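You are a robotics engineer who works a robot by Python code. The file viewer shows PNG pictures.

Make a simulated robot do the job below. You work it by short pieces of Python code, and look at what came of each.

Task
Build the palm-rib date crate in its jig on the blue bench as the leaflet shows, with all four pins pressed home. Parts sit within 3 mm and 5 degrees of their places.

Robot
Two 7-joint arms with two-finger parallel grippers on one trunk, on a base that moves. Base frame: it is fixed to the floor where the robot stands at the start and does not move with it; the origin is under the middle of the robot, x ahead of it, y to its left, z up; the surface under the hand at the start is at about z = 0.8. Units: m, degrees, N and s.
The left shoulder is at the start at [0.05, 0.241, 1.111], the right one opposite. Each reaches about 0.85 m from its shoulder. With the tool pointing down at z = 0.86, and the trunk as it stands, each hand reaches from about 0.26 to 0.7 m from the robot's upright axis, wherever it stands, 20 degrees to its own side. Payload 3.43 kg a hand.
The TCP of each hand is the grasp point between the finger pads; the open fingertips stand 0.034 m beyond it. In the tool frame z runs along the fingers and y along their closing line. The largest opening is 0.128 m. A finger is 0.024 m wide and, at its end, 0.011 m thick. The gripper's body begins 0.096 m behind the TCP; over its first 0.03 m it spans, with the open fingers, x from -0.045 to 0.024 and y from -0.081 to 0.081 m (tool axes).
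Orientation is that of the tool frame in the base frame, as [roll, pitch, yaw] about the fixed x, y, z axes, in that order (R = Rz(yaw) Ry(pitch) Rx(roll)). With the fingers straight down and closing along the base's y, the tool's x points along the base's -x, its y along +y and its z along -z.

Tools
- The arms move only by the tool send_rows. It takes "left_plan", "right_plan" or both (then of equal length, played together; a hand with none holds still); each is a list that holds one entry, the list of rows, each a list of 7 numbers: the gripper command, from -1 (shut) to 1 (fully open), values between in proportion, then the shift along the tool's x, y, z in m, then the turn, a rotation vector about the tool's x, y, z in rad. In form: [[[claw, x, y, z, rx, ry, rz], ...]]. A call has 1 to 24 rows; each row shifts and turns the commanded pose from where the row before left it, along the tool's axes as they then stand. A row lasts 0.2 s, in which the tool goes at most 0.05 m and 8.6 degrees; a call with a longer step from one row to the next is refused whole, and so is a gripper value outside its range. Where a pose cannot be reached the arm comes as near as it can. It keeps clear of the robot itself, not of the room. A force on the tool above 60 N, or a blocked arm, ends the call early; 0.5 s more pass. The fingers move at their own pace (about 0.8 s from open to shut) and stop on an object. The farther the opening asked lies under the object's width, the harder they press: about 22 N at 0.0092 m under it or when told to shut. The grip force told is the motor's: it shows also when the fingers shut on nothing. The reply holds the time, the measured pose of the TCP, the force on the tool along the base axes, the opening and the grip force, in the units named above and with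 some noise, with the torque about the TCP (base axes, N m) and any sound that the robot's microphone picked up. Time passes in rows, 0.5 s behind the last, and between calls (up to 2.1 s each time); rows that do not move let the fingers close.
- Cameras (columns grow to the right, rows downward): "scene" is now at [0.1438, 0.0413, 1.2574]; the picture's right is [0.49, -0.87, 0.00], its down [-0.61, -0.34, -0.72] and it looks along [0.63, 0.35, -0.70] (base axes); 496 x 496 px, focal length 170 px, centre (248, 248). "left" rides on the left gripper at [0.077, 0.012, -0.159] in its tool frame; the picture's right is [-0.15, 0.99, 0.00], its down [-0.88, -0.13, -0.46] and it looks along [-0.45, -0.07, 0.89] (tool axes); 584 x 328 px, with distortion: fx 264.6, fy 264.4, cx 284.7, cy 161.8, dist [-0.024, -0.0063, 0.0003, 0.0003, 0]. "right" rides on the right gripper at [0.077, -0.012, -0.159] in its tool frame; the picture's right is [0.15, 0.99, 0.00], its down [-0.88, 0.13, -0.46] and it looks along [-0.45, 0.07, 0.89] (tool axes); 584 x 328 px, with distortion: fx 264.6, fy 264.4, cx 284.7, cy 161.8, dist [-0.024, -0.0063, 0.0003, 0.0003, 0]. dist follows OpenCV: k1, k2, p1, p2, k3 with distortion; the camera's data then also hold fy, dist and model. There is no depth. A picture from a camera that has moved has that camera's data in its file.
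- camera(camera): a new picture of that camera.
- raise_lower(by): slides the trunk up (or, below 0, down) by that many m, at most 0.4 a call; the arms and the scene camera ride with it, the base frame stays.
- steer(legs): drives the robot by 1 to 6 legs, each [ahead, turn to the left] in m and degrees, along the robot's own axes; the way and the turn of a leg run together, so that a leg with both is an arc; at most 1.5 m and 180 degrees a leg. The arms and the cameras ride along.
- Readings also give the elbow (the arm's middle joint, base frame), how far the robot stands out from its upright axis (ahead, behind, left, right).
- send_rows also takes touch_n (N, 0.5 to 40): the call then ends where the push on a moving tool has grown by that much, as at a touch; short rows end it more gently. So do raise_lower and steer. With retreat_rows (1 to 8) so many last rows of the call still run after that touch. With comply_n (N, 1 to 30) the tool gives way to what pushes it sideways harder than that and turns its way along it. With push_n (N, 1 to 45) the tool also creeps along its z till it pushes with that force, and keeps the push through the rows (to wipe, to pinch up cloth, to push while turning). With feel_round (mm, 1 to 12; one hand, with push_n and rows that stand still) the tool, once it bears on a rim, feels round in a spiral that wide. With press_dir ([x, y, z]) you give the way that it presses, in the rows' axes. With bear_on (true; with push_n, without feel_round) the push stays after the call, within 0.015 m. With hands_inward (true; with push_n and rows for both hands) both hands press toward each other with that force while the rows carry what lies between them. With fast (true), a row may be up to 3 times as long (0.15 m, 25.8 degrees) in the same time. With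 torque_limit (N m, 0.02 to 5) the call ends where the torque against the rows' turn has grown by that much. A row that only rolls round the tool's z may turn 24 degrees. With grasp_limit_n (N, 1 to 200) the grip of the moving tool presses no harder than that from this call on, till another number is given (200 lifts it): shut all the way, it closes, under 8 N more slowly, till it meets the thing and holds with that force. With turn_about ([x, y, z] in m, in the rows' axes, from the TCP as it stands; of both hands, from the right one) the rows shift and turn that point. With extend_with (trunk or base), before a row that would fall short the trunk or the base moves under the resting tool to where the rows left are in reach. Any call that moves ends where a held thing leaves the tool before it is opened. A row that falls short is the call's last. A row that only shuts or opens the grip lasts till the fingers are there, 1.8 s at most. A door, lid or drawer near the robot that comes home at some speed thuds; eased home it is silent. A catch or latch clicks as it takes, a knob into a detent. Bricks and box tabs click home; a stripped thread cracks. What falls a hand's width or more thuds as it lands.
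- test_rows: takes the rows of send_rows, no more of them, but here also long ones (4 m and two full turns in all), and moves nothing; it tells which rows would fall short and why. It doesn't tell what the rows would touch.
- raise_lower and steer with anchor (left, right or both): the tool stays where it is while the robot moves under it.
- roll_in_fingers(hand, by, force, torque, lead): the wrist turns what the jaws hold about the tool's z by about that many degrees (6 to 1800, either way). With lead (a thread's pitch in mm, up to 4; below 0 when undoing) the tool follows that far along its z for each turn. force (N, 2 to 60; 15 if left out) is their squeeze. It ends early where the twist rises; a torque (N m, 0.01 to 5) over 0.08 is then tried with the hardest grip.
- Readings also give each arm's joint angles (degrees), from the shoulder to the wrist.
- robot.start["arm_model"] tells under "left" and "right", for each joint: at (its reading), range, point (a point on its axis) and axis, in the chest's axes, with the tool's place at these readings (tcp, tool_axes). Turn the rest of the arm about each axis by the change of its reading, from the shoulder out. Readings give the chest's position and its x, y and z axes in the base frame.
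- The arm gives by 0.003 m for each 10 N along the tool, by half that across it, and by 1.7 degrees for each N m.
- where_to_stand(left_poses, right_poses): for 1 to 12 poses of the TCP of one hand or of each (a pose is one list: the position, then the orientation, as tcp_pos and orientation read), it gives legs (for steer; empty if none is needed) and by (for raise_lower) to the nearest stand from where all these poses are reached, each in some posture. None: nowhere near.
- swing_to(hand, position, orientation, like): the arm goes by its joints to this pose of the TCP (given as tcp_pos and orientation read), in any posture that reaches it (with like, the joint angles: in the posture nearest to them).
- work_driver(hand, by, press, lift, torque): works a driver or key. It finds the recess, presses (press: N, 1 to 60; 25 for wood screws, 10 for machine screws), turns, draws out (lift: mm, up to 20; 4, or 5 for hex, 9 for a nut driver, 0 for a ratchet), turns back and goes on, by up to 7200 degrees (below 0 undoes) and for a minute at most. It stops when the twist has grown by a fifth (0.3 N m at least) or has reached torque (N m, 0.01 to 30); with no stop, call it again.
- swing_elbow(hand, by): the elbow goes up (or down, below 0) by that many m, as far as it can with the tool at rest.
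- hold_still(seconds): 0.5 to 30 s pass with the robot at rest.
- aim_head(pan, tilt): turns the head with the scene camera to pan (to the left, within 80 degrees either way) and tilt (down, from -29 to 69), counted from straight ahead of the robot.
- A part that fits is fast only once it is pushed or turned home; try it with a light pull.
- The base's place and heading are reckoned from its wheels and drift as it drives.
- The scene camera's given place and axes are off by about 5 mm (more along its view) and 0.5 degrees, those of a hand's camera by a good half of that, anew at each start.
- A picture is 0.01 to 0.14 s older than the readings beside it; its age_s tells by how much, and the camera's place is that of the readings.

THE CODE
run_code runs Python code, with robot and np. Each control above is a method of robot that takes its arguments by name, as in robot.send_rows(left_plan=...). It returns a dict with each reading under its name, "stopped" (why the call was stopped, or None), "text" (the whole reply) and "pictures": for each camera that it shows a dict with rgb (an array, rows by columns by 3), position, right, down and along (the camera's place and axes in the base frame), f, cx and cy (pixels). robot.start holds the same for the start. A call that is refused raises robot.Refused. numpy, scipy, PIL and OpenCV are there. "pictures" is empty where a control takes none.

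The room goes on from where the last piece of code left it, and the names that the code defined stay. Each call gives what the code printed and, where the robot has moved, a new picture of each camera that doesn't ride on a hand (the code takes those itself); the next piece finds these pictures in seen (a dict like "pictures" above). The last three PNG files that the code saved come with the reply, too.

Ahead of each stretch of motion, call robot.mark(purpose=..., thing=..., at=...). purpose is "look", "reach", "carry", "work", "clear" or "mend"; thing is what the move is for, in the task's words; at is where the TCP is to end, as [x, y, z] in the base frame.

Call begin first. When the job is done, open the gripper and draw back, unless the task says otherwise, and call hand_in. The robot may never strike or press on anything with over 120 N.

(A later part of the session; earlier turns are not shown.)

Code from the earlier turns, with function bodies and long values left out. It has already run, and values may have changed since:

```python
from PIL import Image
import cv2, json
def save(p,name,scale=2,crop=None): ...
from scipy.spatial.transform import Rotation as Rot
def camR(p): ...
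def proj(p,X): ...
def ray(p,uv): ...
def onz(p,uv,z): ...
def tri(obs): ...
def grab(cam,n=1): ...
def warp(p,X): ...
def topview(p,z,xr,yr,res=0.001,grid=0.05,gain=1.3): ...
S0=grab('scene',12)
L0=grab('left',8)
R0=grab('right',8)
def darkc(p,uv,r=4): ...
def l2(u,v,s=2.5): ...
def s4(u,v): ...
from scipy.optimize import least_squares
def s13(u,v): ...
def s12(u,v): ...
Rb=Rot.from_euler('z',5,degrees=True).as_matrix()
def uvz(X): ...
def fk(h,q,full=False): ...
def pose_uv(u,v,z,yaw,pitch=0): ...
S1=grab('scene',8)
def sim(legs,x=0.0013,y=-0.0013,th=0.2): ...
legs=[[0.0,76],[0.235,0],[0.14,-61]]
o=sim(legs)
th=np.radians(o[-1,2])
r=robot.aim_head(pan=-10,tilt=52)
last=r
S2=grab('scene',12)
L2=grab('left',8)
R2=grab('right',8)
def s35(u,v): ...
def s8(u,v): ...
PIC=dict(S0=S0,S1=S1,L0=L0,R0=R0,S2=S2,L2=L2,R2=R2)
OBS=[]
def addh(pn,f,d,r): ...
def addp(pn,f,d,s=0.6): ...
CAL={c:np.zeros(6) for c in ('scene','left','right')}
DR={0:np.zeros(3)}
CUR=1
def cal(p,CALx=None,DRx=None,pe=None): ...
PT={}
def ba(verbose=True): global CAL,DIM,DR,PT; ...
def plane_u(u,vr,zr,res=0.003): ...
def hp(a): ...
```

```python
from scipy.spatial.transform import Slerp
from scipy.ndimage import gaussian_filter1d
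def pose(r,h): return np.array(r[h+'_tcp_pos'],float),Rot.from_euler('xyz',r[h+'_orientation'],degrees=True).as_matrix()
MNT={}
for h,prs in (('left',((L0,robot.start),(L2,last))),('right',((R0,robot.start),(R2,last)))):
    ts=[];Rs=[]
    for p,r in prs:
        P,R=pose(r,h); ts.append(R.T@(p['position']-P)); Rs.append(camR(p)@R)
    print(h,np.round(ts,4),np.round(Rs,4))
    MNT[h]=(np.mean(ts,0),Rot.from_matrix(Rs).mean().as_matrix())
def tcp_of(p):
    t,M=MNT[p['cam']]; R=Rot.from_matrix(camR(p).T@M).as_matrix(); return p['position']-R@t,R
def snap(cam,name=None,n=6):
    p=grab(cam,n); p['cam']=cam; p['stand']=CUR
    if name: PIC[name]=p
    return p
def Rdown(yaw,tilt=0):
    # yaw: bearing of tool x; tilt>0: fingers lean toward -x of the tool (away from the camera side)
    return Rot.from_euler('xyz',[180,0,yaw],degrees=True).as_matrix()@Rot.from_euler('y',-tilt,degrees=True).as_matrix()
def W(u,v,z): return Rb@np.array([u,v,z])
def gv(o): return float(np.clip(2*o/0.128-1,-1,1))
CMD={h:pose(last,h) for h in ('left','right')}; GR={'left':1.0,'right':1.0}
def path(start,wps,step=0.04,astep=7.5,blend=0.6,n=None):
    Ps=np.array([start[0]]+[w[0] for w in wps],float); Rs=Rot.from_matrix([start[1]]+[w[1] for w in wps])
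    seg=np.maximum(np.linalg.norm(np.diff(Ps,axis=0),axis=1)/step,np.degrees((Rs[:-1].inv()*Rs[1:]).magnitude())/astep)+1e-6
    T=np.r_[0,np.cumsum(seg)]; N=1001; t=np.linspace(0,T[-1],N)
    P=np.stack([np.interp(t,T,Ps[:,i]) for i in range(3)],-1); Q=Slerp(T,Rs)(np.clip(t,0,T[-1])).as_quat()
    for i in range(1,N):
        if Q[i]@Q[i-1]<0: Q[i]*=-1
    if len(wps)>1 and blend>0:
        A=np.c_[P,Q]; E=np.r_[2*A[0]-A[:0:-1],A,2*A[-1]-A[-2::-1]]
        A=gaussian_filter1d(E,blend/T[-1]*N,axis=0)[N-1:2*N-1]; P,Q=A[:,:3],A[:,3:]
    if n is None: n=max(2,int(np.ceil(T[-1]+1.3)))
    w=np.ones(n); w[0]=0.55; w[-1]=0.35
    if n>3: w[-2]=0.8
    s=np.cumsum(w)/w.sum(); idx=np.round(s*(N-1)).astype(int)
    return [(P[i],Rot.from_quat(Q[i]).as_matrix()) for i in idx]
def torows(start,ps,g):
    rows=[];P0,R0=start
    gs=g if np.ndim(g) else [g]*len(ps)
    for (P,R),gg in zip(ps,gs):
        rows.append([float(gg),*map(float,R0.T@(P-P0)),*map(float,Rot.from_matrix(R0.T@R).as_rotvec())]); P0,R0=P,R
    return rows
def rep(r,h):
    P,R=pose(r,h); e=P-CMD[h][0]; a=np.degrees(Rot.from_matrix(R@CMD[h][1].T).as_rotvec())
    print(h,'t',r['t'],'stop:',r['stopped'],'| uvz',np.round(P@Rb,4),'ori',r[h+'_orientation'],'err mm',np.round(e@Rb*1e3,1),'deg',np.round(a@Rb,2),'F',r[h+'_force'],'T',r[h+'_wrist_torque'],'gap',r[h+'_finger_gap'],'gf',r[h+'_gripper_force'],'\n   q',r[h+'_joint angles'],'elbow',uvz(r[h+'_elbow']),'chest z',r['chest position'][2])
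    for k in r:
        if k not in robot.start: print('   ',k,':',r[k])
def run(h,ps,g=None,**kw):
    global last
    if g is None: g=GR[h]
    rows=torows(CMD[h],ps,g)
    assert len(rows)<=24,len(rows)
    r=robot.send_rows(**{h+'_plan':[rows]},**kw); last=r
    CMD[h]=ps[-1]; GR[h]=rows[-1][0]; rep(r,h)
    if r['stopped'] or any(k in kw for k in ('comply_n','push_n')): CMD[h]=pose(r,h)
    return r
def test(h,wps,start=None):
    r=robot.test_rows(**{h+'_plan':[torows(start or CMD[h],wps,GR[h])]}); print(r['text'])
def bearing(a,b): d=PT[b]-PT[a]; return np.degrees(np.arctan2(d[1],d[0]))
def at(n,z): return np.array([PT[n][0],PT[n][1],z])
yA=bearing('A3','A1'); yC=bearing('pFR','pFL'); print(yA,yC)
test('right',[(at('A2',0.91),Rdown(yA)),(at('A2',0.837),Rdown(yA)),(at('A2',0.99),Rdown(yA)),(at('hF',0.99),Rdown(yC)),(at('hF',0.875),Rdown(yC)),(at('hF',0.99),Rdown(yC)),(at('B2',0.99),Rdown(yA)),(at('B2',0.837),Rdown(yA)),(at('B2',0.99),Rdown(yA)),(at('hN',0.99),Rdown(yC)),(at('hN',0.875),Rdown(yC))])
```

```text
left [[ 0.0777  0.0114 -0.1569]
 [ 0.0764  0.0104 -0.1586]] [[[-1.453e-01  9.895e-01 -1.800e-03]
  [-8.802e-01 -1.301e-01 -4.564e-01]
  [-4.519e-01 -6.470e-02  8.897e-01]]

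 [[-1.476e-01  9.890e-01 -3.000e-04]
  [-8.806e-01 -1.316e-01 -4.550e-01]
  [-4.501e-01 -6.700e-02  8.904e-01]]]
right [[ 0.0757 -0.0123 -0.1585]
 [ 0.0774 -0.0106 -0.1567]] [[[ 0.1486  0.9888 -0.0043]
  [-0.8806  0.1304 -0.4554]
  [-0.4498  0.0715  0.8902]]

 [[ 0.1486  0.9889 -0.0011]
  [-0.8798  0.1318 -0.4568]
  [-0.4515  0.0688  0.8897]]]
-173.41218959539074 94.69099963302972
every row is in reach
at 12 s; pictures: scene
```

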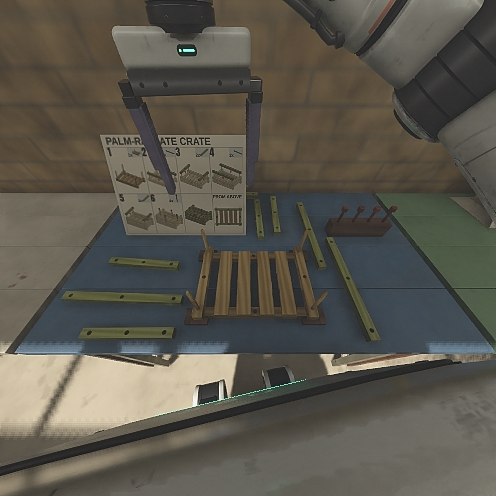

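```python
for c in ('left','right','scene'):
    ps=[robot.camera(camera=c)['pictures'][c] for _ in range(5)]
    print(c,[list(p['position']) for p in ps][:3],np.std([p['along'] for p in ps],0))
def fkw(r,h):
    P,R=fk(h,r[h+'_joint angles']); C=Rot.from_matrix(np.array(r['chest axes']).T).as_matrix()
    return np.array(r['chest position'])+C@P,C@R
for h,prs in (('left',((L0,robot.start),(L2,last))),('right',((R0,robot.start),(R2,last)))):
    for p,r in prs:
        P,R=fkw(r,h); print(h,np.round(P-pose(r,h)[0],4),np.round(R.T@(p['position']-P),4),np.round(camR(p)@R,4)[[0,2]].ravel())
print(robot.camera(camera='right').keys())
```

```text
left [[np.float64(0.3286), np.float64(0.8659), np.float64(1.2599)], [np.float64(0.3286), np.float64(0.8659), np.float64(1.2599)], [np.float64(0.3286), np.float64(0.8659), np.float64(1.2599)]] [0.00000000e+00 0.00000000e+00 1.11022302e-16]
right [[np.float64(0.5184), np.float64(0.4034), np.float64(1.2627)], [np.float64(0.5184), np.float64(0.4034), np.float64(1.2627)], [np.float64(0.5184), np.float64(0.4034), np.float64(1.2627)]] [0.00000000e+00 0.00000000e+00 1.11022302e-16]
scene [[np.float64(0.309), np.float64(0.3434), np.float64(1.2461)], [np.float64(0.309), np.float64(0.3434), np.float64(1.2461)], [np.float64(0.309), np.float64(0.3434), np.float64(1.2461)]] [0. 0. 0.]
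left [ 0.0004 -0.      0.0002] [ 0.0779  0.0115 -0.1568] [-0.1468  0.9892 -0.0019 -0.451  -0.0652  0.8901]
left [0.0004 0.0006 0.0002] [ 0.0771  0.0098 -0.1584] [-1.475e-01  9.890e-01 -7.000e-04 -4.509e-01 -6.680e-02  8.901e-01]
right [ 0.001  -0.0005  0.0008] [ 0.0767 -0.0115 -0.1576] [ 0.1482  0.9889 -0.0026 -0.4504  0.0699  0.89  ]
right [-0.0002  0.0018 -0.0013] [ 0.0774 -0.0118 -0.1582] [ 0.147   0.9891  0.0016 -0.4504  0.0655  0.8905]
dict_keys(['stopped', 'text', 'taken', 'pictures'])
at 12 s; pictures: none, as the robot has not moved
```

```python
for h,s in (('left',1),('right',-1)):
    rt=np.array([-0.1473*s,0.9891,0]); al=np.array([-0.4504,-0.0671*s,0.8903]); 
    MNT[h]=(np.array([0.0772,0.0115*s,-0.1585]),Rot.from_matrix(np.array([rt,np.cross(al,rt),al])).as_matrix())
def fuse(p,r):
    h=p['cam']; c=[tcp_of(p),pose(r,h),fkw(r,h)]; w=np.array([1,1,0.7])
    P=np.average([x[0] for x in c],axis=0,weights=w); R=Rot.from_matrix([x[1] for x in c]).mean(w).as_matrix()
    t,M=MNT[h]; p['position']=P+R@t; p['right'],p['down'],p['along']=M@R.T; p['tcp']=(P,R)
fuse(L0,robot.start);fuse(R0,robot.start);fuse(L2,last);fuse(R2,last)
def snap(cam,name=None,n=6):
    p=grab(cam,n); p['cam']=cam; p['stand']=CUR
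    if cam!='scene': fuse(p,last)
    if name: PIC[name]=p
    return p
def show(p,name,scale=2.5,crop=None,pts=None,gain=1.25):
    a=np.clip(np.asarray(p['rgb'],float)*gain,0,255).astype(np.uint8); x0=y0=0
    if crop: x0,y0,x1,y1=crop; a=a[y0:y1,x0:x1]
    a=cv2.resize(a,None,fx=scale,fy=scale,interpolation=cv2.INTER_CUBIC); q=cal(p)
    for k,X in (PT if pts is None else pts).items():
        if (X-q['position'])@q['along']<0.5*np.linalg.norm(X-q['position']): continue
        u,v=(proj(q,X)-[x0,y0]+.5)*scale-.5
        cv2.drawMarker(a,(int(round(u)),int(round(v))),(255,40,40),cv2.MARKER_CROSS,7,1); cv2.putText(a,k,(int(u)+12,int(v)-8),0,0.4,(255,255,255),1)
    Image.fromarray(a).save(name)
robot.mark(purpose='reach',thing='long palm rib',at=list(at('A2',0.837)))
r=run('right',path(CMD['right'],[(W(0.58,0.075,1.02),Rdown(yA)),(at('A2',0.96),Rdown(yA)),(at('A2',0.89),Rdown(yA))],blend=0.8),gv(0.05))
R3=snap('right','R3'); S3=snap('scene','S3')
show(R3,'r.png'); show(S3,'s.png',4,(120,150,440,380))
```

```text
right t 14.7 stop: None | uvz [0.5746 0.0355 0.8898] ori [179.7, -0.3, -173.3] err mm [ 0.1  0.7 -0.2] deg [0.29 0.31 0.11] F [0.7, 0.5, 0.0] T [-0.01, 0.01, 0.0] gap 0.0498 gf 0.1 
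   q [98.3, 80.3, -95.9, 129.3, -87.1, 90.7, -123.1] elbow [ 0.404 -0.212  1.118] chest z 1.1104
    right joints allow a turn about the tool's z of : [290.0, -50.0]
at 15 s; pictures: scene, r.png, s.png
```

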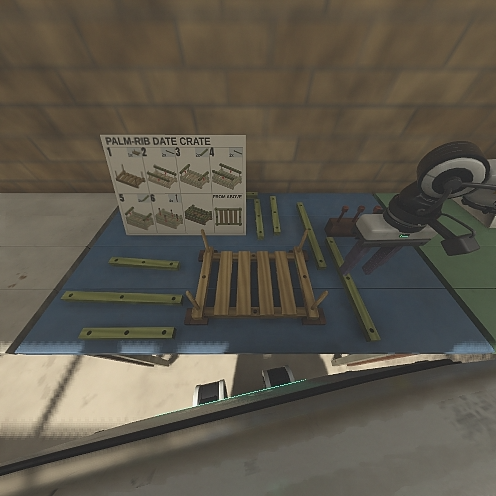

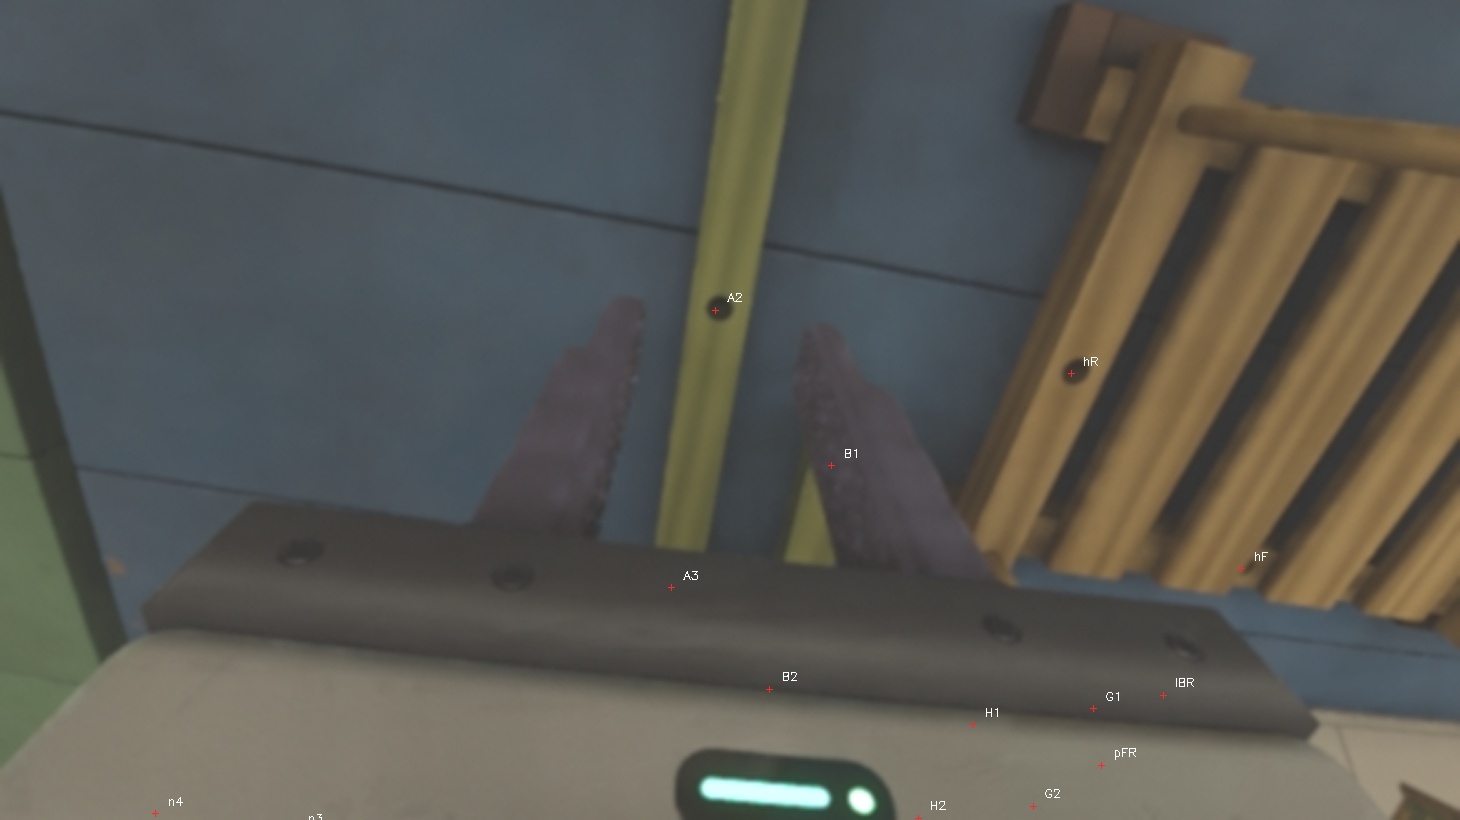

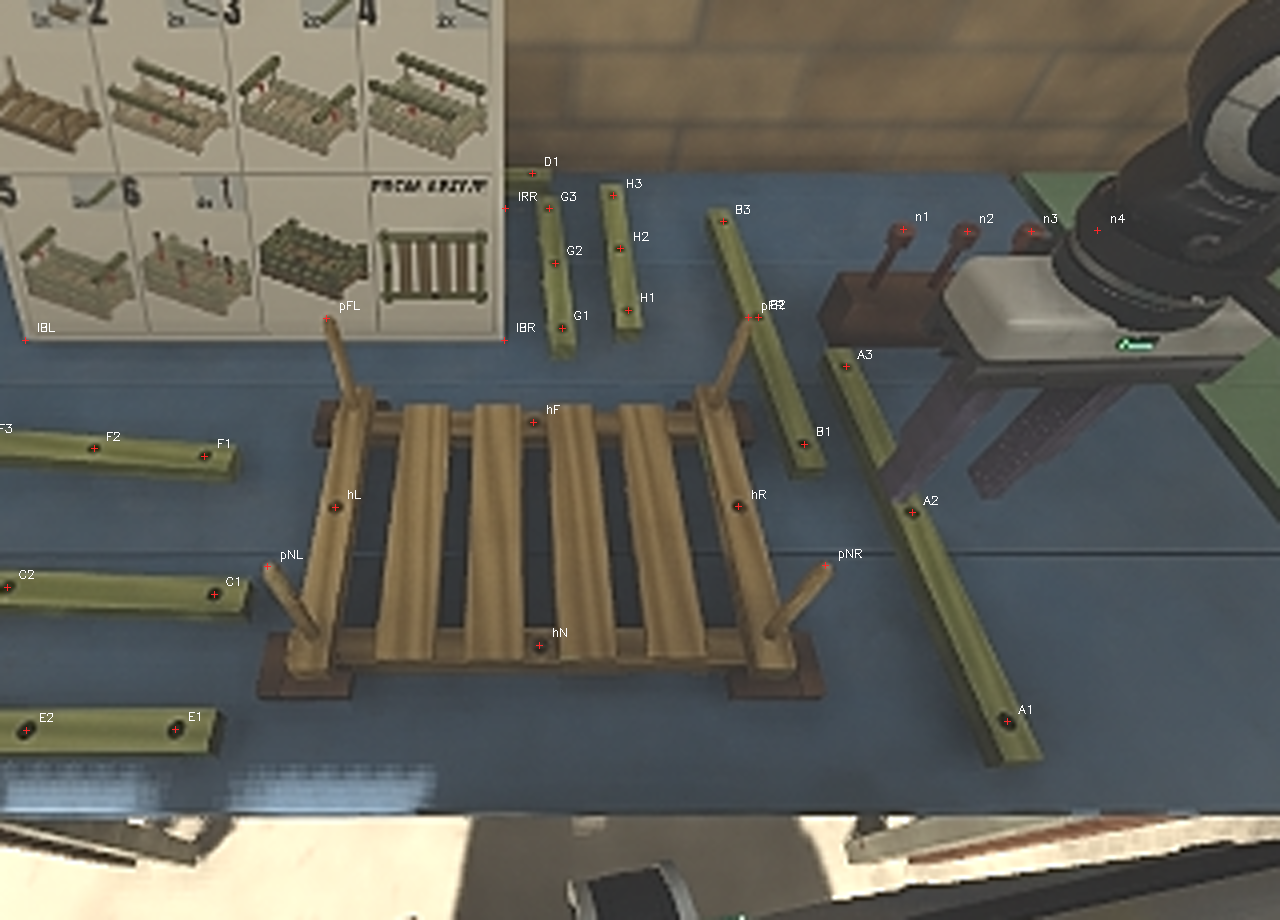

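```python
HELD=[]  # (point name prefix, hand picture name, length index)
EXTRA=[]
def auto(pn,names,s=0.25):
    p=PIC[pn]; q=cal(p)
    for n in names:
        uv=proj(q,PT[n]); rad=0.0048*p['f']/((PT[n]-q['position'])@q['along'])
        c=darkc(p,uv,int(round(rad*1.25+0.8))); OBS.append((pn,n,c,s)); print(pn,n,np.round(c-uv,1),end='; ')
    print()
PEs={}
def ba(verbose=False):
    global CAL,DR,PT,DIM,PEs
    names=sorted({o[1] for o in OBS}|{h[0]+k for h in HELD for k in '123'})
    sts=sorted(DR); pics=sorted({o[0] for o in OBS}|{h[1] for h in HELD})
    grp={pn:([names.index(o[1]) for o in OBS if o[0]==pn],np.array([o[2] for o in OBS if o[0]==pn]),np.array([o[3] for o in OBS if o[0]==pn])) for pn in pics}
    x0=np.concatenate([CAL['scene'],CAL['left'],CAL['right'],DIM,*[DR[s] for s in sts],*[PEs.get(p,np.zeros(6)) for p in pics],*[PT[n] for n in names]])
    def un(x):
        C=dict(scene=x[:6],left=x[6:12],right=x[12:18]); dim=x[18:22]; k=22
        D={s:x[k+3*i:k+3*i+3] for i,s in enumerate(sts)}; k+=3*len(sts)
        PE=x[k:k+6*len(pics)].reshape(-1,6); k+=6*len(pics)
        return C,dim,D,PE,x[k:].reshape(-1,3)
    cache={}
    def res(x):
        C,dim,D,PE,P=un(x); out=[]
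        for i,pn in enumerate(pics):
            idx,uv,s=grp[pn]
            if not idx: continue
            key=(pn,C[PIC[pn]['cam']].tobytes(),PE[i].tobytes(),D[PIC[pn]['stand']].tobytes() if PIC[pn]['stand'] in D else 0,P[idx].tobytes())
            if key not in cache: cache[key]=((proj(cal(PIC[pn],C,D,PE[i]),P[idx])-uv)/s[:,None]).ravel()
            out.append(cache[key])
        out.append(C['scene']/[.004,.004,.007,.008,.008,.008])
        for h in ('left','right'): out.append(C[h]/[.002,.002,.004,.004,.004,.004])
        for s in sts: out.append(D[s]/[.015,.015,.02])
        out.append((PE/[.0004,.0004,.0004,.0012,.0012,.0012]).ravel())
        Q=dict(zip(names,P)); e=[]
        for n in names:
            if n[0] in 'ABCDEFGH': e.append((Q[n][2]-dim[0])/0.0003)
            if n[0]=='p': e.append((Q[n][2]-dim[3])/0.0003)
        for rb,l in [(k,1) for k in 'ABC']+[(k,2) for k in 'EFGH']+[(h[0],h[2]) for h in HELD]:
            a,b,c=Q[rb+'1'],Q[rb+'2'],Q[rb+'3']; e+=list(((a+c)/2-b)/0.0001); e.append((np.linalg.norm(a-c)-dim[l])/0.0001)
        for nm,pn,l in HELD:
            Pt,Rt=PIC[pn]['tcp']; pe=PE[pics.index(pn)]; o=PIC[pn]['position']
            Pt=Pt+pe[:3]-np.cross(camR(PIC[pn]).T@pe[3:],Pt-o); y=Rt[:,1]-np.cross(camR(PIC[pn]).T@pe[3:],Rt[:,1])
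            e.append((Q[nm+'2']-Pt)@y/0.0003); d=(Q[nm+'3']-Q[nm+'1'])/dim[l]; e.append(d@y/0.002); e.append(d[2]/0.01)
        for h,a,b,l in (('hN','pNL','pNR',1),('hF','pFL','pFR',1),('hL','pNL','pFL',2),('hR','pNR','pFR',2)):
            e+=list(((Q[a]+Q[b])/2-Q[h])[:2]/0.0001); e.append((np.linalg.norm(Q[a]-Q[b])-dim[l])/0.0001)
        e.append((np.linalg.norm(Q['pNL']-Q['pFR'])-np.linalg.norm(Q['pNR']-Q['pFL']))/0.0001)
        e+=[(Q['hN'][2]-Q['hF'][2])/0.0002,(Q['hL'][2]-Q['hR'][2])/0.0002,(Q['lRR'][2]-Q['lBR'][2])/0.001]
        for f in EXTRA: e+=list(f(Q,dim))
        out.append(np.array(e)); return np.concatenate(out)
    s=least_squares(res,x0,loss='soft_l1',f_scale=2,x_scale=0.001,max_nfev=12)
    CAL,DIM,DR,PE,P=un(s.x); PT.update(dict(zip(names,P))); PEs=dict(zip(pics,PE))
    sd=np.sqrt(np.diag(np.linalg.inv(s.jac.T@s.jac+1e-3*np.eye(len(x0))))); sC,sdim,_,_,sP=un(sd)
    print('cost',round(s.cost,1),'n',len(s.fun)-len(x0),'dim',np.round(DIM,4),np.round(sdim*1e3,2))
    for c in CAL: print(c,np.round(CAL[c]*1e3,1),np.round(sC[c]*1e3,1))
    for i,n in enumerate(names):
        if verbose or n[0] in 'h': print(n,np.round(PT[n]@Rb,4),np.round(sP[i]*1e3,1))
    print('crate yaw',bearing('pFR','pFL'))
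    for o in OBS:
        e=proj(cal(PIC[o[0]],pe=PEs[o[0]]),PT[o[1]])-o[2]
        if np.abs(e).max()>3*o[3]: print('outlier',o[0],o[1],np.round(e,1))
auto('R3',['A2','hR'])
ba()
print(PT['A2']@Rb,bearing('A3','A1'))
q=cal(R3); print('rib width',np.linalg.norm(onz(q,l2(690,300),DIM[0])-onz(q,l2(754,309),DIM[0])),'hole',np.linalg.norm(onz(q,l2(706,307),DIM[0])-onz(q,l2(733,310),DIM[0])))
print('table',tri([(cal(R3),l2(1019,121)),(cal(S3),np.array([120+(814+.5)/4-.5,150+(640+.5)/4-.5]))]))
```

```text
R3 A2 [ 1.6 -0.9]; R3 hR [ 1.8 -1.1]; 
cost 49.8 n 223 dim [0.8193 0.2705 0.1698 0.9324] [2.48 0.54 0.39 2.46]
scene [ -1.7  -1.1   6.7 -14.7  -4.4  -2.1] [1.1 1.7 2.  1.5 1.7 1.6]
left [-0.5 -3.2  2.  -1.1 -1.1 -1.2] [1.3 1.7 2.2 2.  1.5 1.9]
right [-2.4  0.6 -5.8 -1.2  1.3 -3.4] [1.2 1.4 2.3 1.8 1.4 1.8]
hF [0.654  0.2977 0.82  ] [1.2 1.2 2.5]
hL [0.5702 0.4336 0.8393] [1.1 1.1 2.5]
hN [0.4842 0.2991 0.82  ] [1.  1.1 2.5]
hR [0.568  0.1632 0.8393] [1.1 1.2 2.5]
crate yaw 94.53812433332804
[0.57341492 0.03529365 0.81937474] -173.48356865613414
rib width 0.02382032523534096 hole 0.010032440731540778
table (array([0.47810291, 0.16722708, 0.80924567]), [array([-0.2, -2.5]), array([-0.5, -0.8])])
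at 15 s; pictures: none, as the robot has not moved
```

```python
yA=bearing('A3','A1')
ps=path(CMD['right'],[(at('A2',0.838),Rdown(yA))],step=0.02)
r=run('right',ps+[ps[-1]]*2,[gv(0.05)]*(len(ps)+1)+[-1])
R4=snap('right','R4'); S4=snap('scene')
show(R4,'r.png'); show(S4,'s.png',4,(120,150,440,380))
```

```text
right t 17.0 stop: None | uvz [0.5749 0.0373 0.8363] ori [179.7, 0.2, -173.2] err mm [ 1.5  2.  -1.7] deg [ 0.31 -0.19  0.28] F [-0.4, -0.1, 0.7] T [-0.02, 0.02, -0.01] gap 0.0215 gf 21.5 
   q [91.3, 80.1, -99.7, 129.3, -95.2, 83.0, -122.6] elbow [ 0.406 -0.21   1.109] chest z 1.1104
    left_mean force : [0.08, 0.07, 0.2]
    right_mean force : [0.13, 0.02, -0.06]
    right joints allow a turn about the tool's z of : [290.0, -50.0]
at 17 s; pictures: scene, r.png, s.png
```

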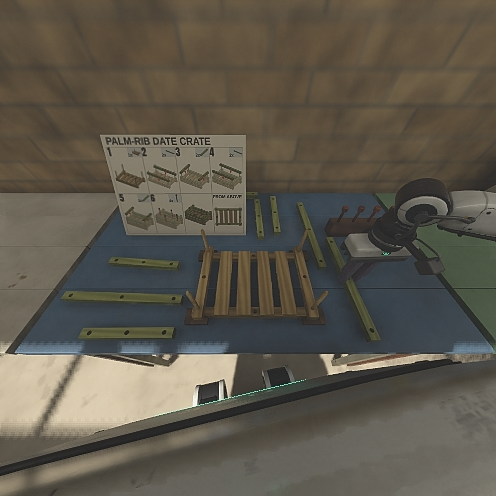

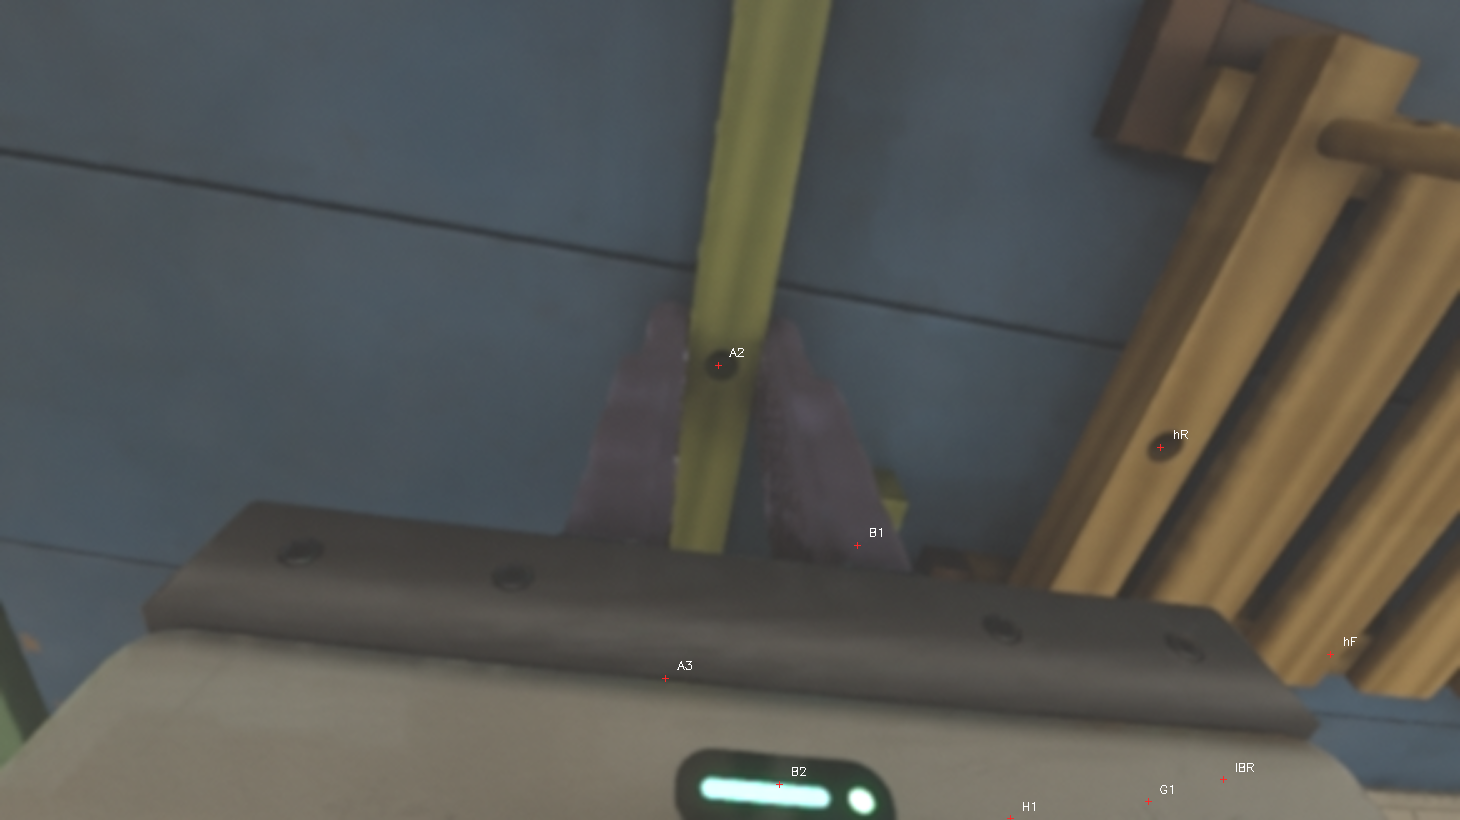

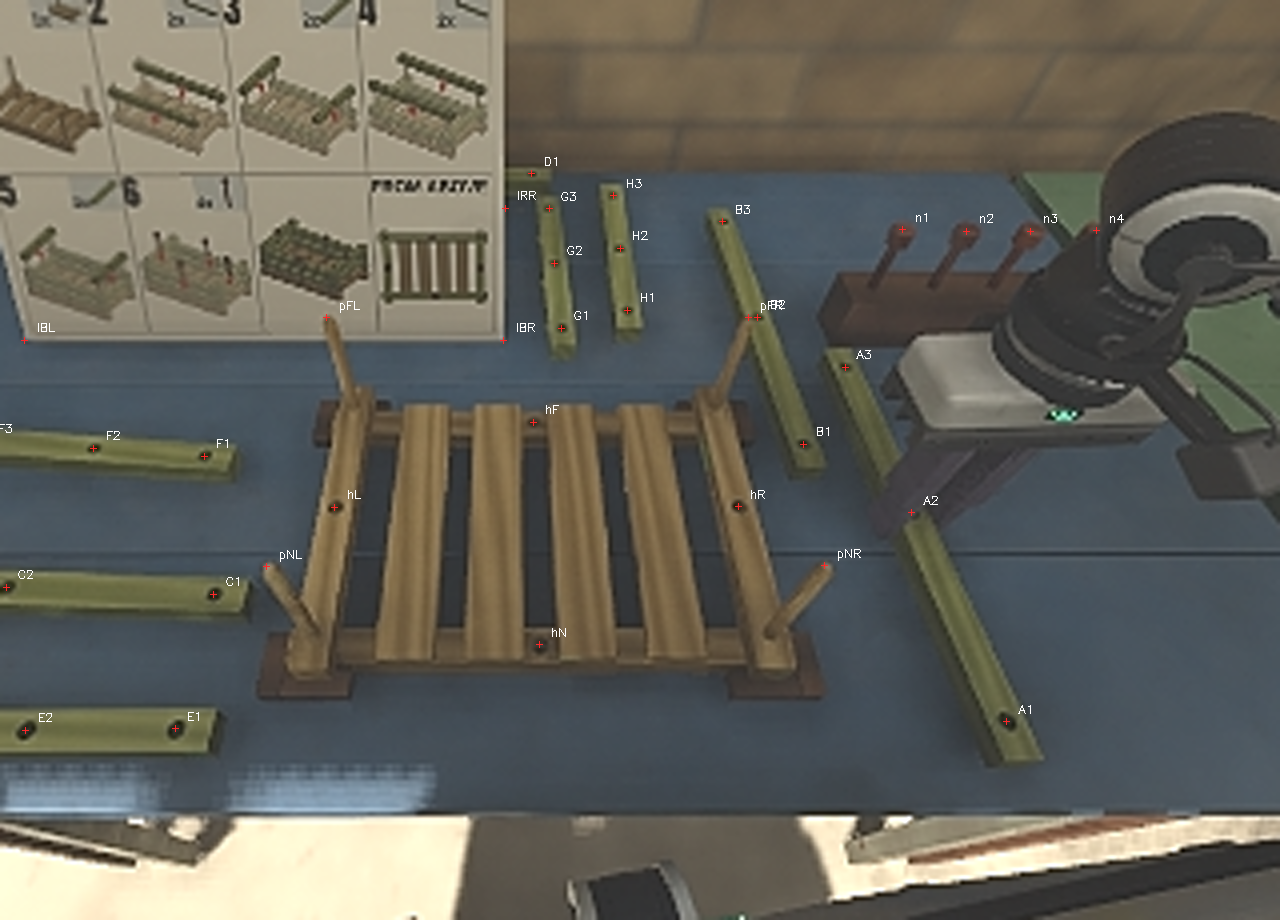

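```python
def meas(r,h):
    c=[pose(r,h),fkw(r,h)]; return np.average([x[0] for x in c],axis=0,weights=[1,.7]),Rot.from_matrix([x[1] for x in c]).mean([1,.7]).as_matrix()
def sshift(S,names):
    d=[darkc(S,o[2],2)-o[2] for o in OBS if o[0]=='S2' and o[1] in names]; return np.median(d,0)
def held(nm,pn,l,x0=0.0,z0=0.018):
    P,R=PIC[pn]['tcp']; ax=np.cross(R[:,1],[0,0,-1.]); ax/=np.linalg.norm(ax)
    for k,s in (('1',1),('2',0),('3',-1)): PT[nm+k]=P+R[:,2]*z0+ax*(x0+s*DIM[l]/2)
    HELD.append((nm,pn,l))
def sobs(S,names,ref,r=2):
    sh=sshift(S,ref); q=cal(S2,pe=PEs['S2']); print('scene shift',np.round(sh,2),np.round(S['position']-S2['position'],4))
    for n in names:
        uv=proj(q,PT[n])+sh; c=darkc(S,uv,r); OBS.append(('S2',n,c-sh,0.2)); print(n,np.round(c-uv,2))
held('a','R4',1); auto('R4',['a2','hR']); sobs(S4,['a1','a3'],['E1','E2','C1','C2','hL','hN','hR','B1'])
ba()
for p in (R3,R4): print(np.round(p['tcp'][0]@Rb,4),np.round(tcp_of(p)[0]@Rb,4))
print(np.round(fkw(last,'right')[0]@Rb,4))
CMD['right']=R4['tcp']
P,R=CMD['right']; print('a2 in tool',R.T@(PT['a2']-P))
yC=bearing('pFR','pFL')
robot.mark(purpose='carry',thing='long palm rib',at=list(at('hF',0.877)))
r=run('right',path(CMD['right'],[(P+[0,0,0.155],R),(at('hF',0.998),Rdown(yC)),(at('hF',0.98),Rdown(yC))],step=0.035,astep=7,blend=0.5))
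R5=snap('right','R5'); S5=snap('scene')
held('aa','R5',1)
sel=lambda *pre:{k:v for k,v in PT.items() if k[0] in 'ph' or k[:-1] in pre}
show(R5,'r.png',pts=sel('aa','B','G','H')); show(S5,'s.png',6,(150,150,380,340),pts=sel('aa'))
```

```text
R4 a2 [-0.1 -1.1]; R4 hR [ 2.  -0.5]; 
scene shift [ 0.   -0.01] [-0.      0.     -0.0001]
a1 [0.77 0.5 ]
a3 [0.68 0.07]
cost 51.4 n 229 dim [0.8206 0.27   0.1695 0.9334] [2.41 0.45 0.34 2.4 ]
scene [ -2.   -1.3   6.1 -14.7  -4.4  -2.2] [0.9 1.7 1.9 1.5 1.6 1.4]
left [-1.1 -3.3  1.4 -1.2 -0.9 -1.4] [1.1 1.6 2.2 2.  1.4 1.7]
right [-2.1  0.6 -6.4 -1.8  1.3 -3.8] [0.5 1.4 2.2 1.8 1.4 1.6]
hF [0.653  0.2979 0.8212] [1.1 0.6 2.5]
hL [0.5695 0.4336 0.8405] [1.1 0.7 2.4]
hN [0.4835 0.2994 0.8213] [1.  0.6 2.5]
hR [0.5671 0.1637 0.8404] [1.1 0.5 2.4]
crate yaw 94.50642964553003
[0.575  0.0357 0.8888] [0.575  0.0357 0.8888]
[0.5746 0.0366 0.8364] [0.5746 0.0366 0.8364]
[0.5746 0.0368 0.8362]
a2 in tool [ 0.00189235 -0.00038601  0.01589267]
right t 21.5 stop: None | uvz [0.6528 0.2971 0.9795] ori [179.9, 0.0, 94.4] err mm [-0.2 -0.8 -0.5] deg [-0.   -0.1  -0.11] F [-0.4, 0.7, -1.2] T [0.01, -0.03, -0.02] gap 0.0215 gf 22.4 
   q [109.1, 25.1, -96.0, 93.7, -72.7, 91.1, -11.8] elbow [0.57  0.01  1.203] chest z 1.1104
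    right joints allow a turn about the tool's z of : [210.0, -160.0]
at 21 s; pictures: scene, r.png, s.png
```

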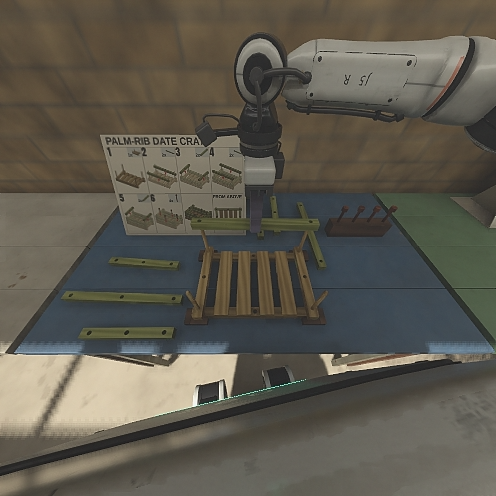

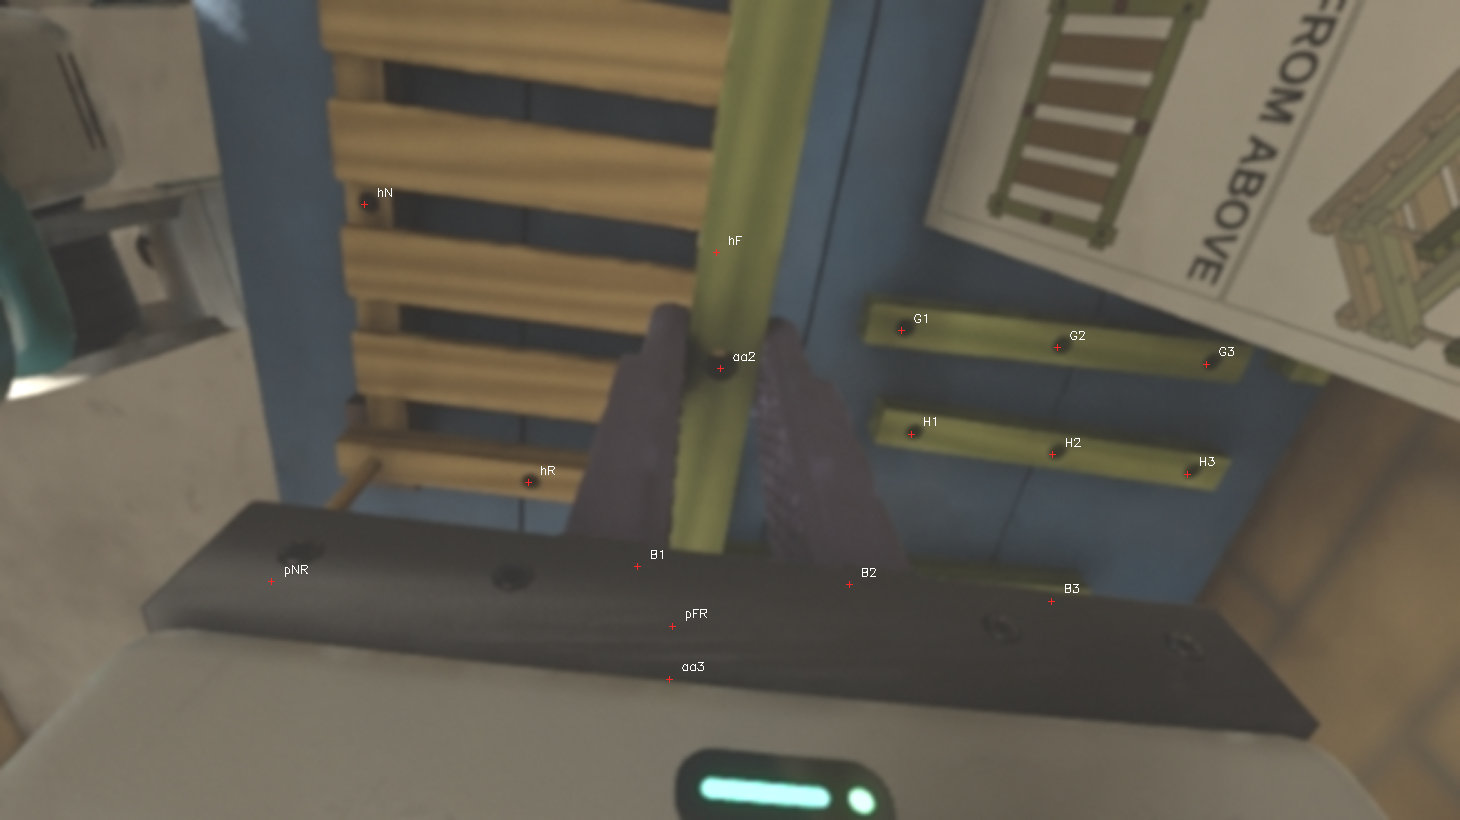

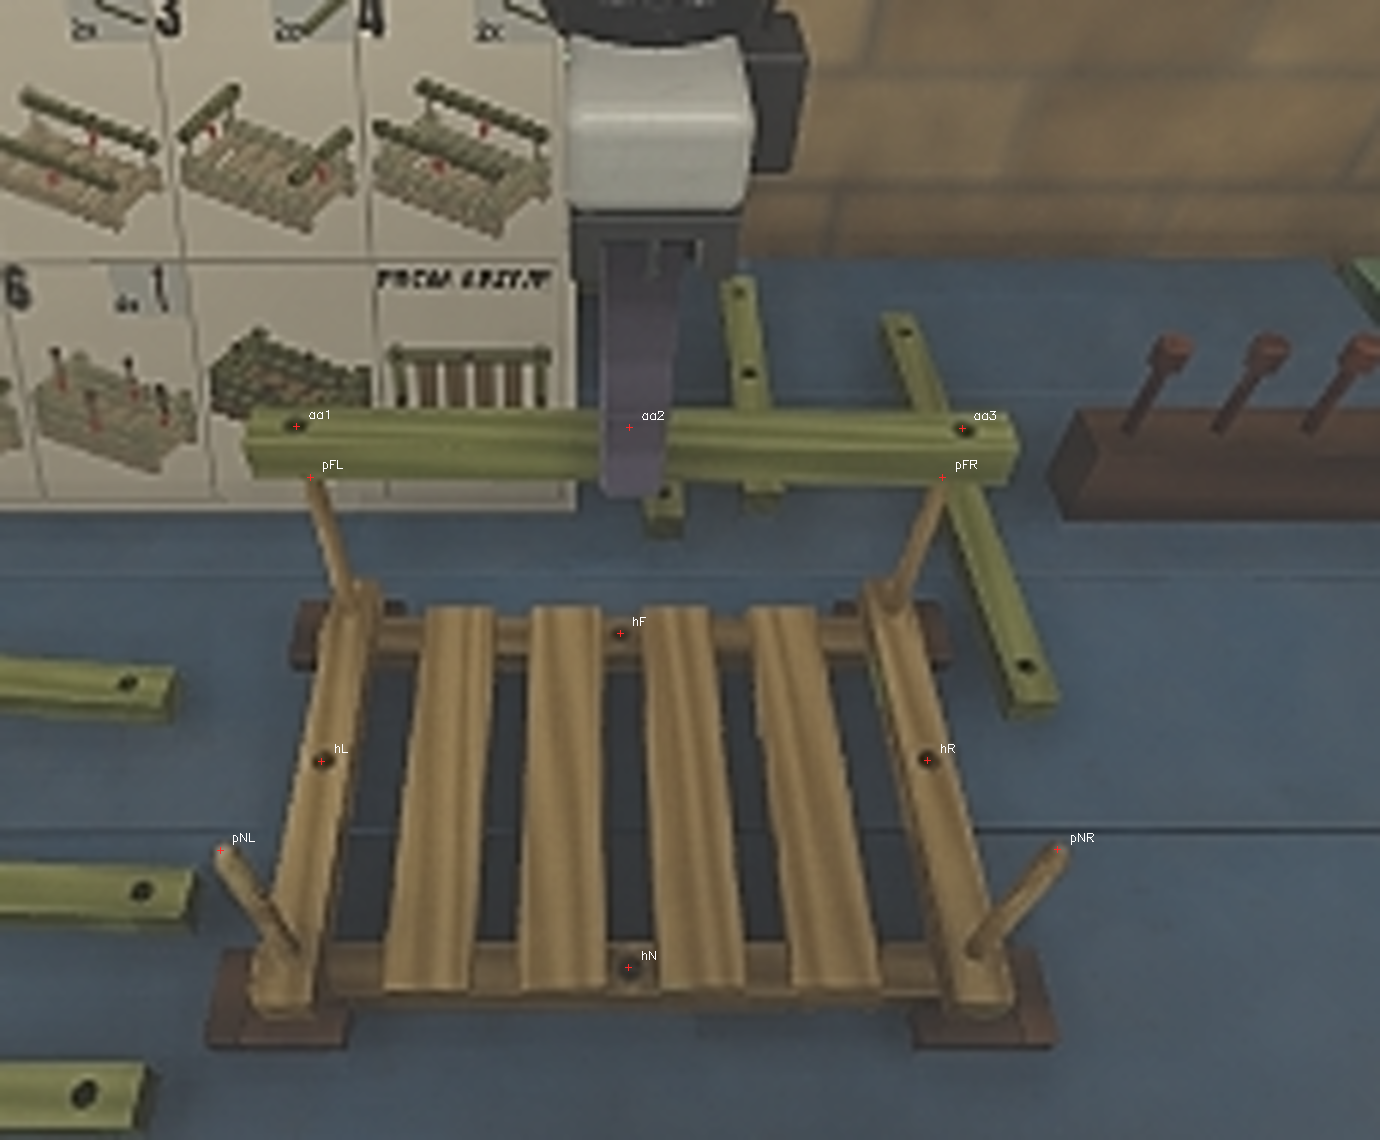

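```python
auto('R5',['aa2','hR','hN','G1','G2','G3','H1','H2','H3']); sobs(S5,['aa1','aa3'],['E1','E2','C1','C2','hL','hN','hR','B1'],3)
EXTRA.append(lambda Q,d:[((Q['aa2']-R5['tcp'][0])[2]-(Q['a2']-R4['tcp'][0])[2])/0.0007,(Q['a2'][2]-d[0])/0.0003])
ba()
for a,b in (('aa1','pFL'),('aa2','hF'),('aa3','pFR')): print(a,np.round((PT[a]-PT[b])@Rb*1e3,1))
P,R=R5['tcp']; print('in tool',R.T@(PT['aa2']-P)); print({k:np.round(v*1e3,1) for k,v in PEs.items()})
```

```text
R5 aa2 [-2.6 -1.1]; R5 hR [ 1.2 -0.5]; R5 hN [ 2.  -0.7]; R5 G1 [ 1.4 -1.2]; R5 G2 [ 1.8 -0.9]; R5 G3 [ 2.3 -1. ]; R5 H1 [ 1.2 -1. ]; R5 H2 [ 2.  -1.4]; R5 H3 [ 2.3 -1.5]; 
scene shift [ 0.07 -0.01] [-0.      0.0001 -0.0001]
aa1 [-0.33 -0.26]
aa3 [0.27 0.08]
cost 69.9 n 251 dim [0.8198 0.2701 0.1697 0.9326] [2.35 0.39 0.3  2.36]
scene [ -2.   -1.1   7.1 -15.   -4.   -1.8] [0.9 1.6 1.8 1.4 1.5 1.3]
left [-0.4 -3.2  2.1 -1.4 -1.1 -1.1] [1.  1.5 2.2 2.  1.4 1.6]
right [-1.4  1.2 -5.6 -2.1  2.4 -3.7] [0.4 1.2 2.1 1.5 1.3 1.4]
hF [0.6539 0.2984 0.82  ] [0.6 0.4 2.4]
hL [0.5702 0.4341 0.8398] [0.6 0.5 2.3]
hN [0.4843 0.2998 0.8201] [0.6 0.5 2.4]
hR [0.568  0.1641 0.8398] [0.5 0.4 2.3]
crate yaw 94.54650067129708
aa1 [-1.7 -0.2 30.4]
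aa2 [ -2.3  -0.2 142.7]
aa3 [-2.9 -0.2 29.8]
in tool [ 0.00067032 -0.0019413   0.01643616]
{'L0': array([-0. , -0. , -0. ,  0.2,  0.3, -0.1]), 'L2': array([-0.1, -0. , -0.1, -0.3, -0.4,  0.1]), 'R0': array([-0.2, -0. ,  0. , -0.7, -0.4,  0.3]), 'R2': array([-0.1, -0. , -0. ,  0.2, -1.4,  0.5]), 'R3': array([ 0.1, -0. ,  0.1,  0.2, -0.1, -0. ]), 'R4': array([ 0.4, -0.2, -0.2,  0.2,  0.9, -0.6]), 'R5': array([-0.2,  0. ,  0.1, -0.3,  2.6, -0.6]), 'S0': array([ 0. ,  0. ,  0. ,  0. , -0.4,  0.6]), 'S1': array([ 0.2,  0. , -0.1,  0. , -0.4,  0.1]), 'S2': array([-0.1,  0.2,  0. , -0.3,  0.8, -0.7])}
at 21 s; pictures: none, as the robot has not moved
```

```python
from scipy.ndimage import map_coordinates, gaussian_filter
from scipy.optimize import minimize
def ringc(p,q,X,rad=0.005,search=4):
    g=gaussian_filter(np.log(np.asarray(p['rgb'],float)[...,:2].mean(-1)+5),0.5)
    a=np.linspace(0,2*np.pi,48,endpoint=False); c0=proj(q,X); ring=proj(q,X+rad*np.c_[np.cos(a),np.sin(a),0*a])-c0
    nrm=ring/np.linalg.norm(ring,axis=1,keepdims=True); w=min(1.2,0.6*np.linalg.norm(ring,axis=1).min())
    def f(d):
        o=c0+d+ring+w*nrm; i=c0+d+ring-w*nrm
        v=map_coordinates(g,o.T[::-1],order=1)-map_coordinates(g,i.T[::-1],order=1)
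        return -np.mean(np.sign(v)*np.abs(v)**0.7)
    gs=[(f(np.array([x,y])),x,y) for x in np.arange(-search,search+.1,0.5) for y in np.arange(-search,search+.1,0.5)]
    s=minimize(f,np.array(min(gs)[1:])+0.01,method='Powell'); return c0+s.x
def auto(pn,names,s=0.25,search=4):
    p=PIC[pn]; q=cal(p)
    for n in names:
        OBS[:]=[o for o in OBS if not(o[0]==pn and o[1]==n)]
        c=ringc(p,q,PT[n],search=search); OBS.append((pn,n,c,s)); print(pn,n,np.round(c,1),np.round(c-proj(q,PT[n]),1),end='; ')
    print()
auto('R3',['A2','hR']);auto('R4',['a2','hR']);auto('R5',['aa2','hR','hN','G1','G2','G3','H1','H2','H3'])
ba()
for a,b in (('aa1','pFL'),('aa2','hF'),('aa3','pFR')): print(a,np.round((PT[a]-PT[b])@Rb*1e3,1))
P,R=R5['tcp']; print('in tool',R.T@(PT['aa2']-P)); print({k:np.round(v*1e3,1) for k,v in PEs.items() if k[0]=='R'})
show(R5,'r.png',10,(250,110,330,180),pts=sel('aa'),gain=1.8)
```

```text
R3 A2 [287.4 123. ] [0.1 0.1]; R3 hR [429.9 148.1] [-0.1  0. ]; 
R4 a2 [288.3 145.7] [ 0.9 -0.2]; R4 hR [465.7 178.3] [ 1.2 -0. ]; 
R5 aa2 [288.4 146.7] [3.7 0.7]; R5 hR [212.  192.2] [0.8 0.3]; R5 hN [147.1  80.5] [1.  0.2]; R5 G1 [361.7 130.6] [0.9 0. ]; R5 G2 [424.5 137.7] [1.  0.2]; R5 G3 [484.6 144.2] [1.3 0. ]; R5 H1 [365.3 172.2] [0.7 0. ]; R5 H2 [422.6 180.1] [ 1.1 -0. ]; R5 H3 [476.6 187.8] [1.1 0. ]; 
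cost 55.7 n 251 dim [0.82   0.2703 0.1699 0.9329] [2.33 0.39 0.3  2.35]
scene [ -1.5  -1.8   6.8 -14.4  -3.8  -1.9] [0.8 1.6 1.8 1.4 1.5 1.3]
left [-0.5 -2.8  1.8 -1.2 -1.2 -1. ] [1.  1.4 2.1 2.  1.4 1.6]
right [-2.4  1.2 -5.7 -1.3  1.4 -3.5] [0.3 1.2 2.1 1.5 1.2 1.4]
hF [0.6543 0.298  0.8204] [0.5 0.4 2.4]
hL [0.5705 0.4338 0.84  ] [0.6 0.5 2.3]
hN [0.4846 0.2993 0.8205] [0.5 0.4 2.4]
hR [0.5683 0.1635 0.8401] [0.5 0.4 2.3]
crate yaw 94.54806454532022
aa1 [-0.5 -0.4 30. ]
aa2 [ -0.9  -0.4 142. ]
aa3 [-1.5 -0.4 29.1]
in tool [ 1.02033841e-05 -1.94824548e-04  1.66881708e-02]
{'R0': array([-0.2,  0.1, -0. , -0.6, -0.2,  0.3]), 'R2': array([-0.1,  0.1,  0.2,  0. , -1.2,  0.2]), 'R3': array([ 0. ,  0. ,  0.1,  0.1, -0.2, -0.1]), 'R4': array([ 0.3, -0.3, -0.1,  0.1,  0.8, -0.3]), 'R5': array([-0.1, -0.1, -0.1,  0.2,  1. , -0.4])}
at 21 s; pictures: r.png
```

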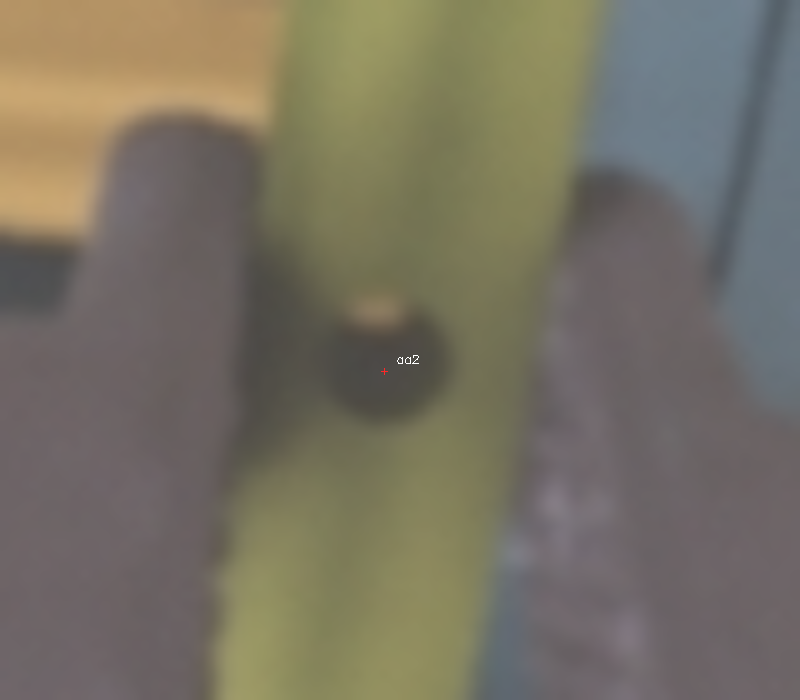

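```python
OBS[:]=[o if not(o[0]=='R5' and o[1]=='aa2') else (o[0],o[1],np.array([288.35,145.8]),0.25) for o in OBS]
def Rz(d): return Rot.from_euler('z',d,degrees=True).as_matrix()
def lower(P,R,dz,step=0.005):
    n=int(np.ceil(abs(dz)/step)); return [(P+[0,0,-dz*(i+1)/n],R) for i in range(n)]
CMD['right']=R5['tcp']; P,R=CMD['right']
P1=P+W(0.0009,0,0); R1=Rz(0.18)@R
r=run('right',lower(P1,R1,0.1035),touch_n=6)
print(r['text'].split('\n')[0])
S=snap('scene'); show(S,'s.png',6,(150,150,380,340),pts={})
```

```text
right t 26.0 stop: None | uvz [0.6541 0.297  0.8771] ori [179.9, 0.1, 94.4] err mm [-0.4 -0.5  1.4] deg [-0.11 -0.06 -0.16] F [0.1, -0.3, 1.2] T [-0.08, -0.01, 0.0] gap 0.0215 gf 22.0 
   q [100.2, 25.2, -102.6, 96.8, -81.7, 80.9, -9.8] elbow [0.582 0.011 1.156] chest z 1.1102
    right joints allow a turn about the tool's z of : [200.0, -160.0]
t: 26.0
at 26 s; pictures: scene, s.png
```

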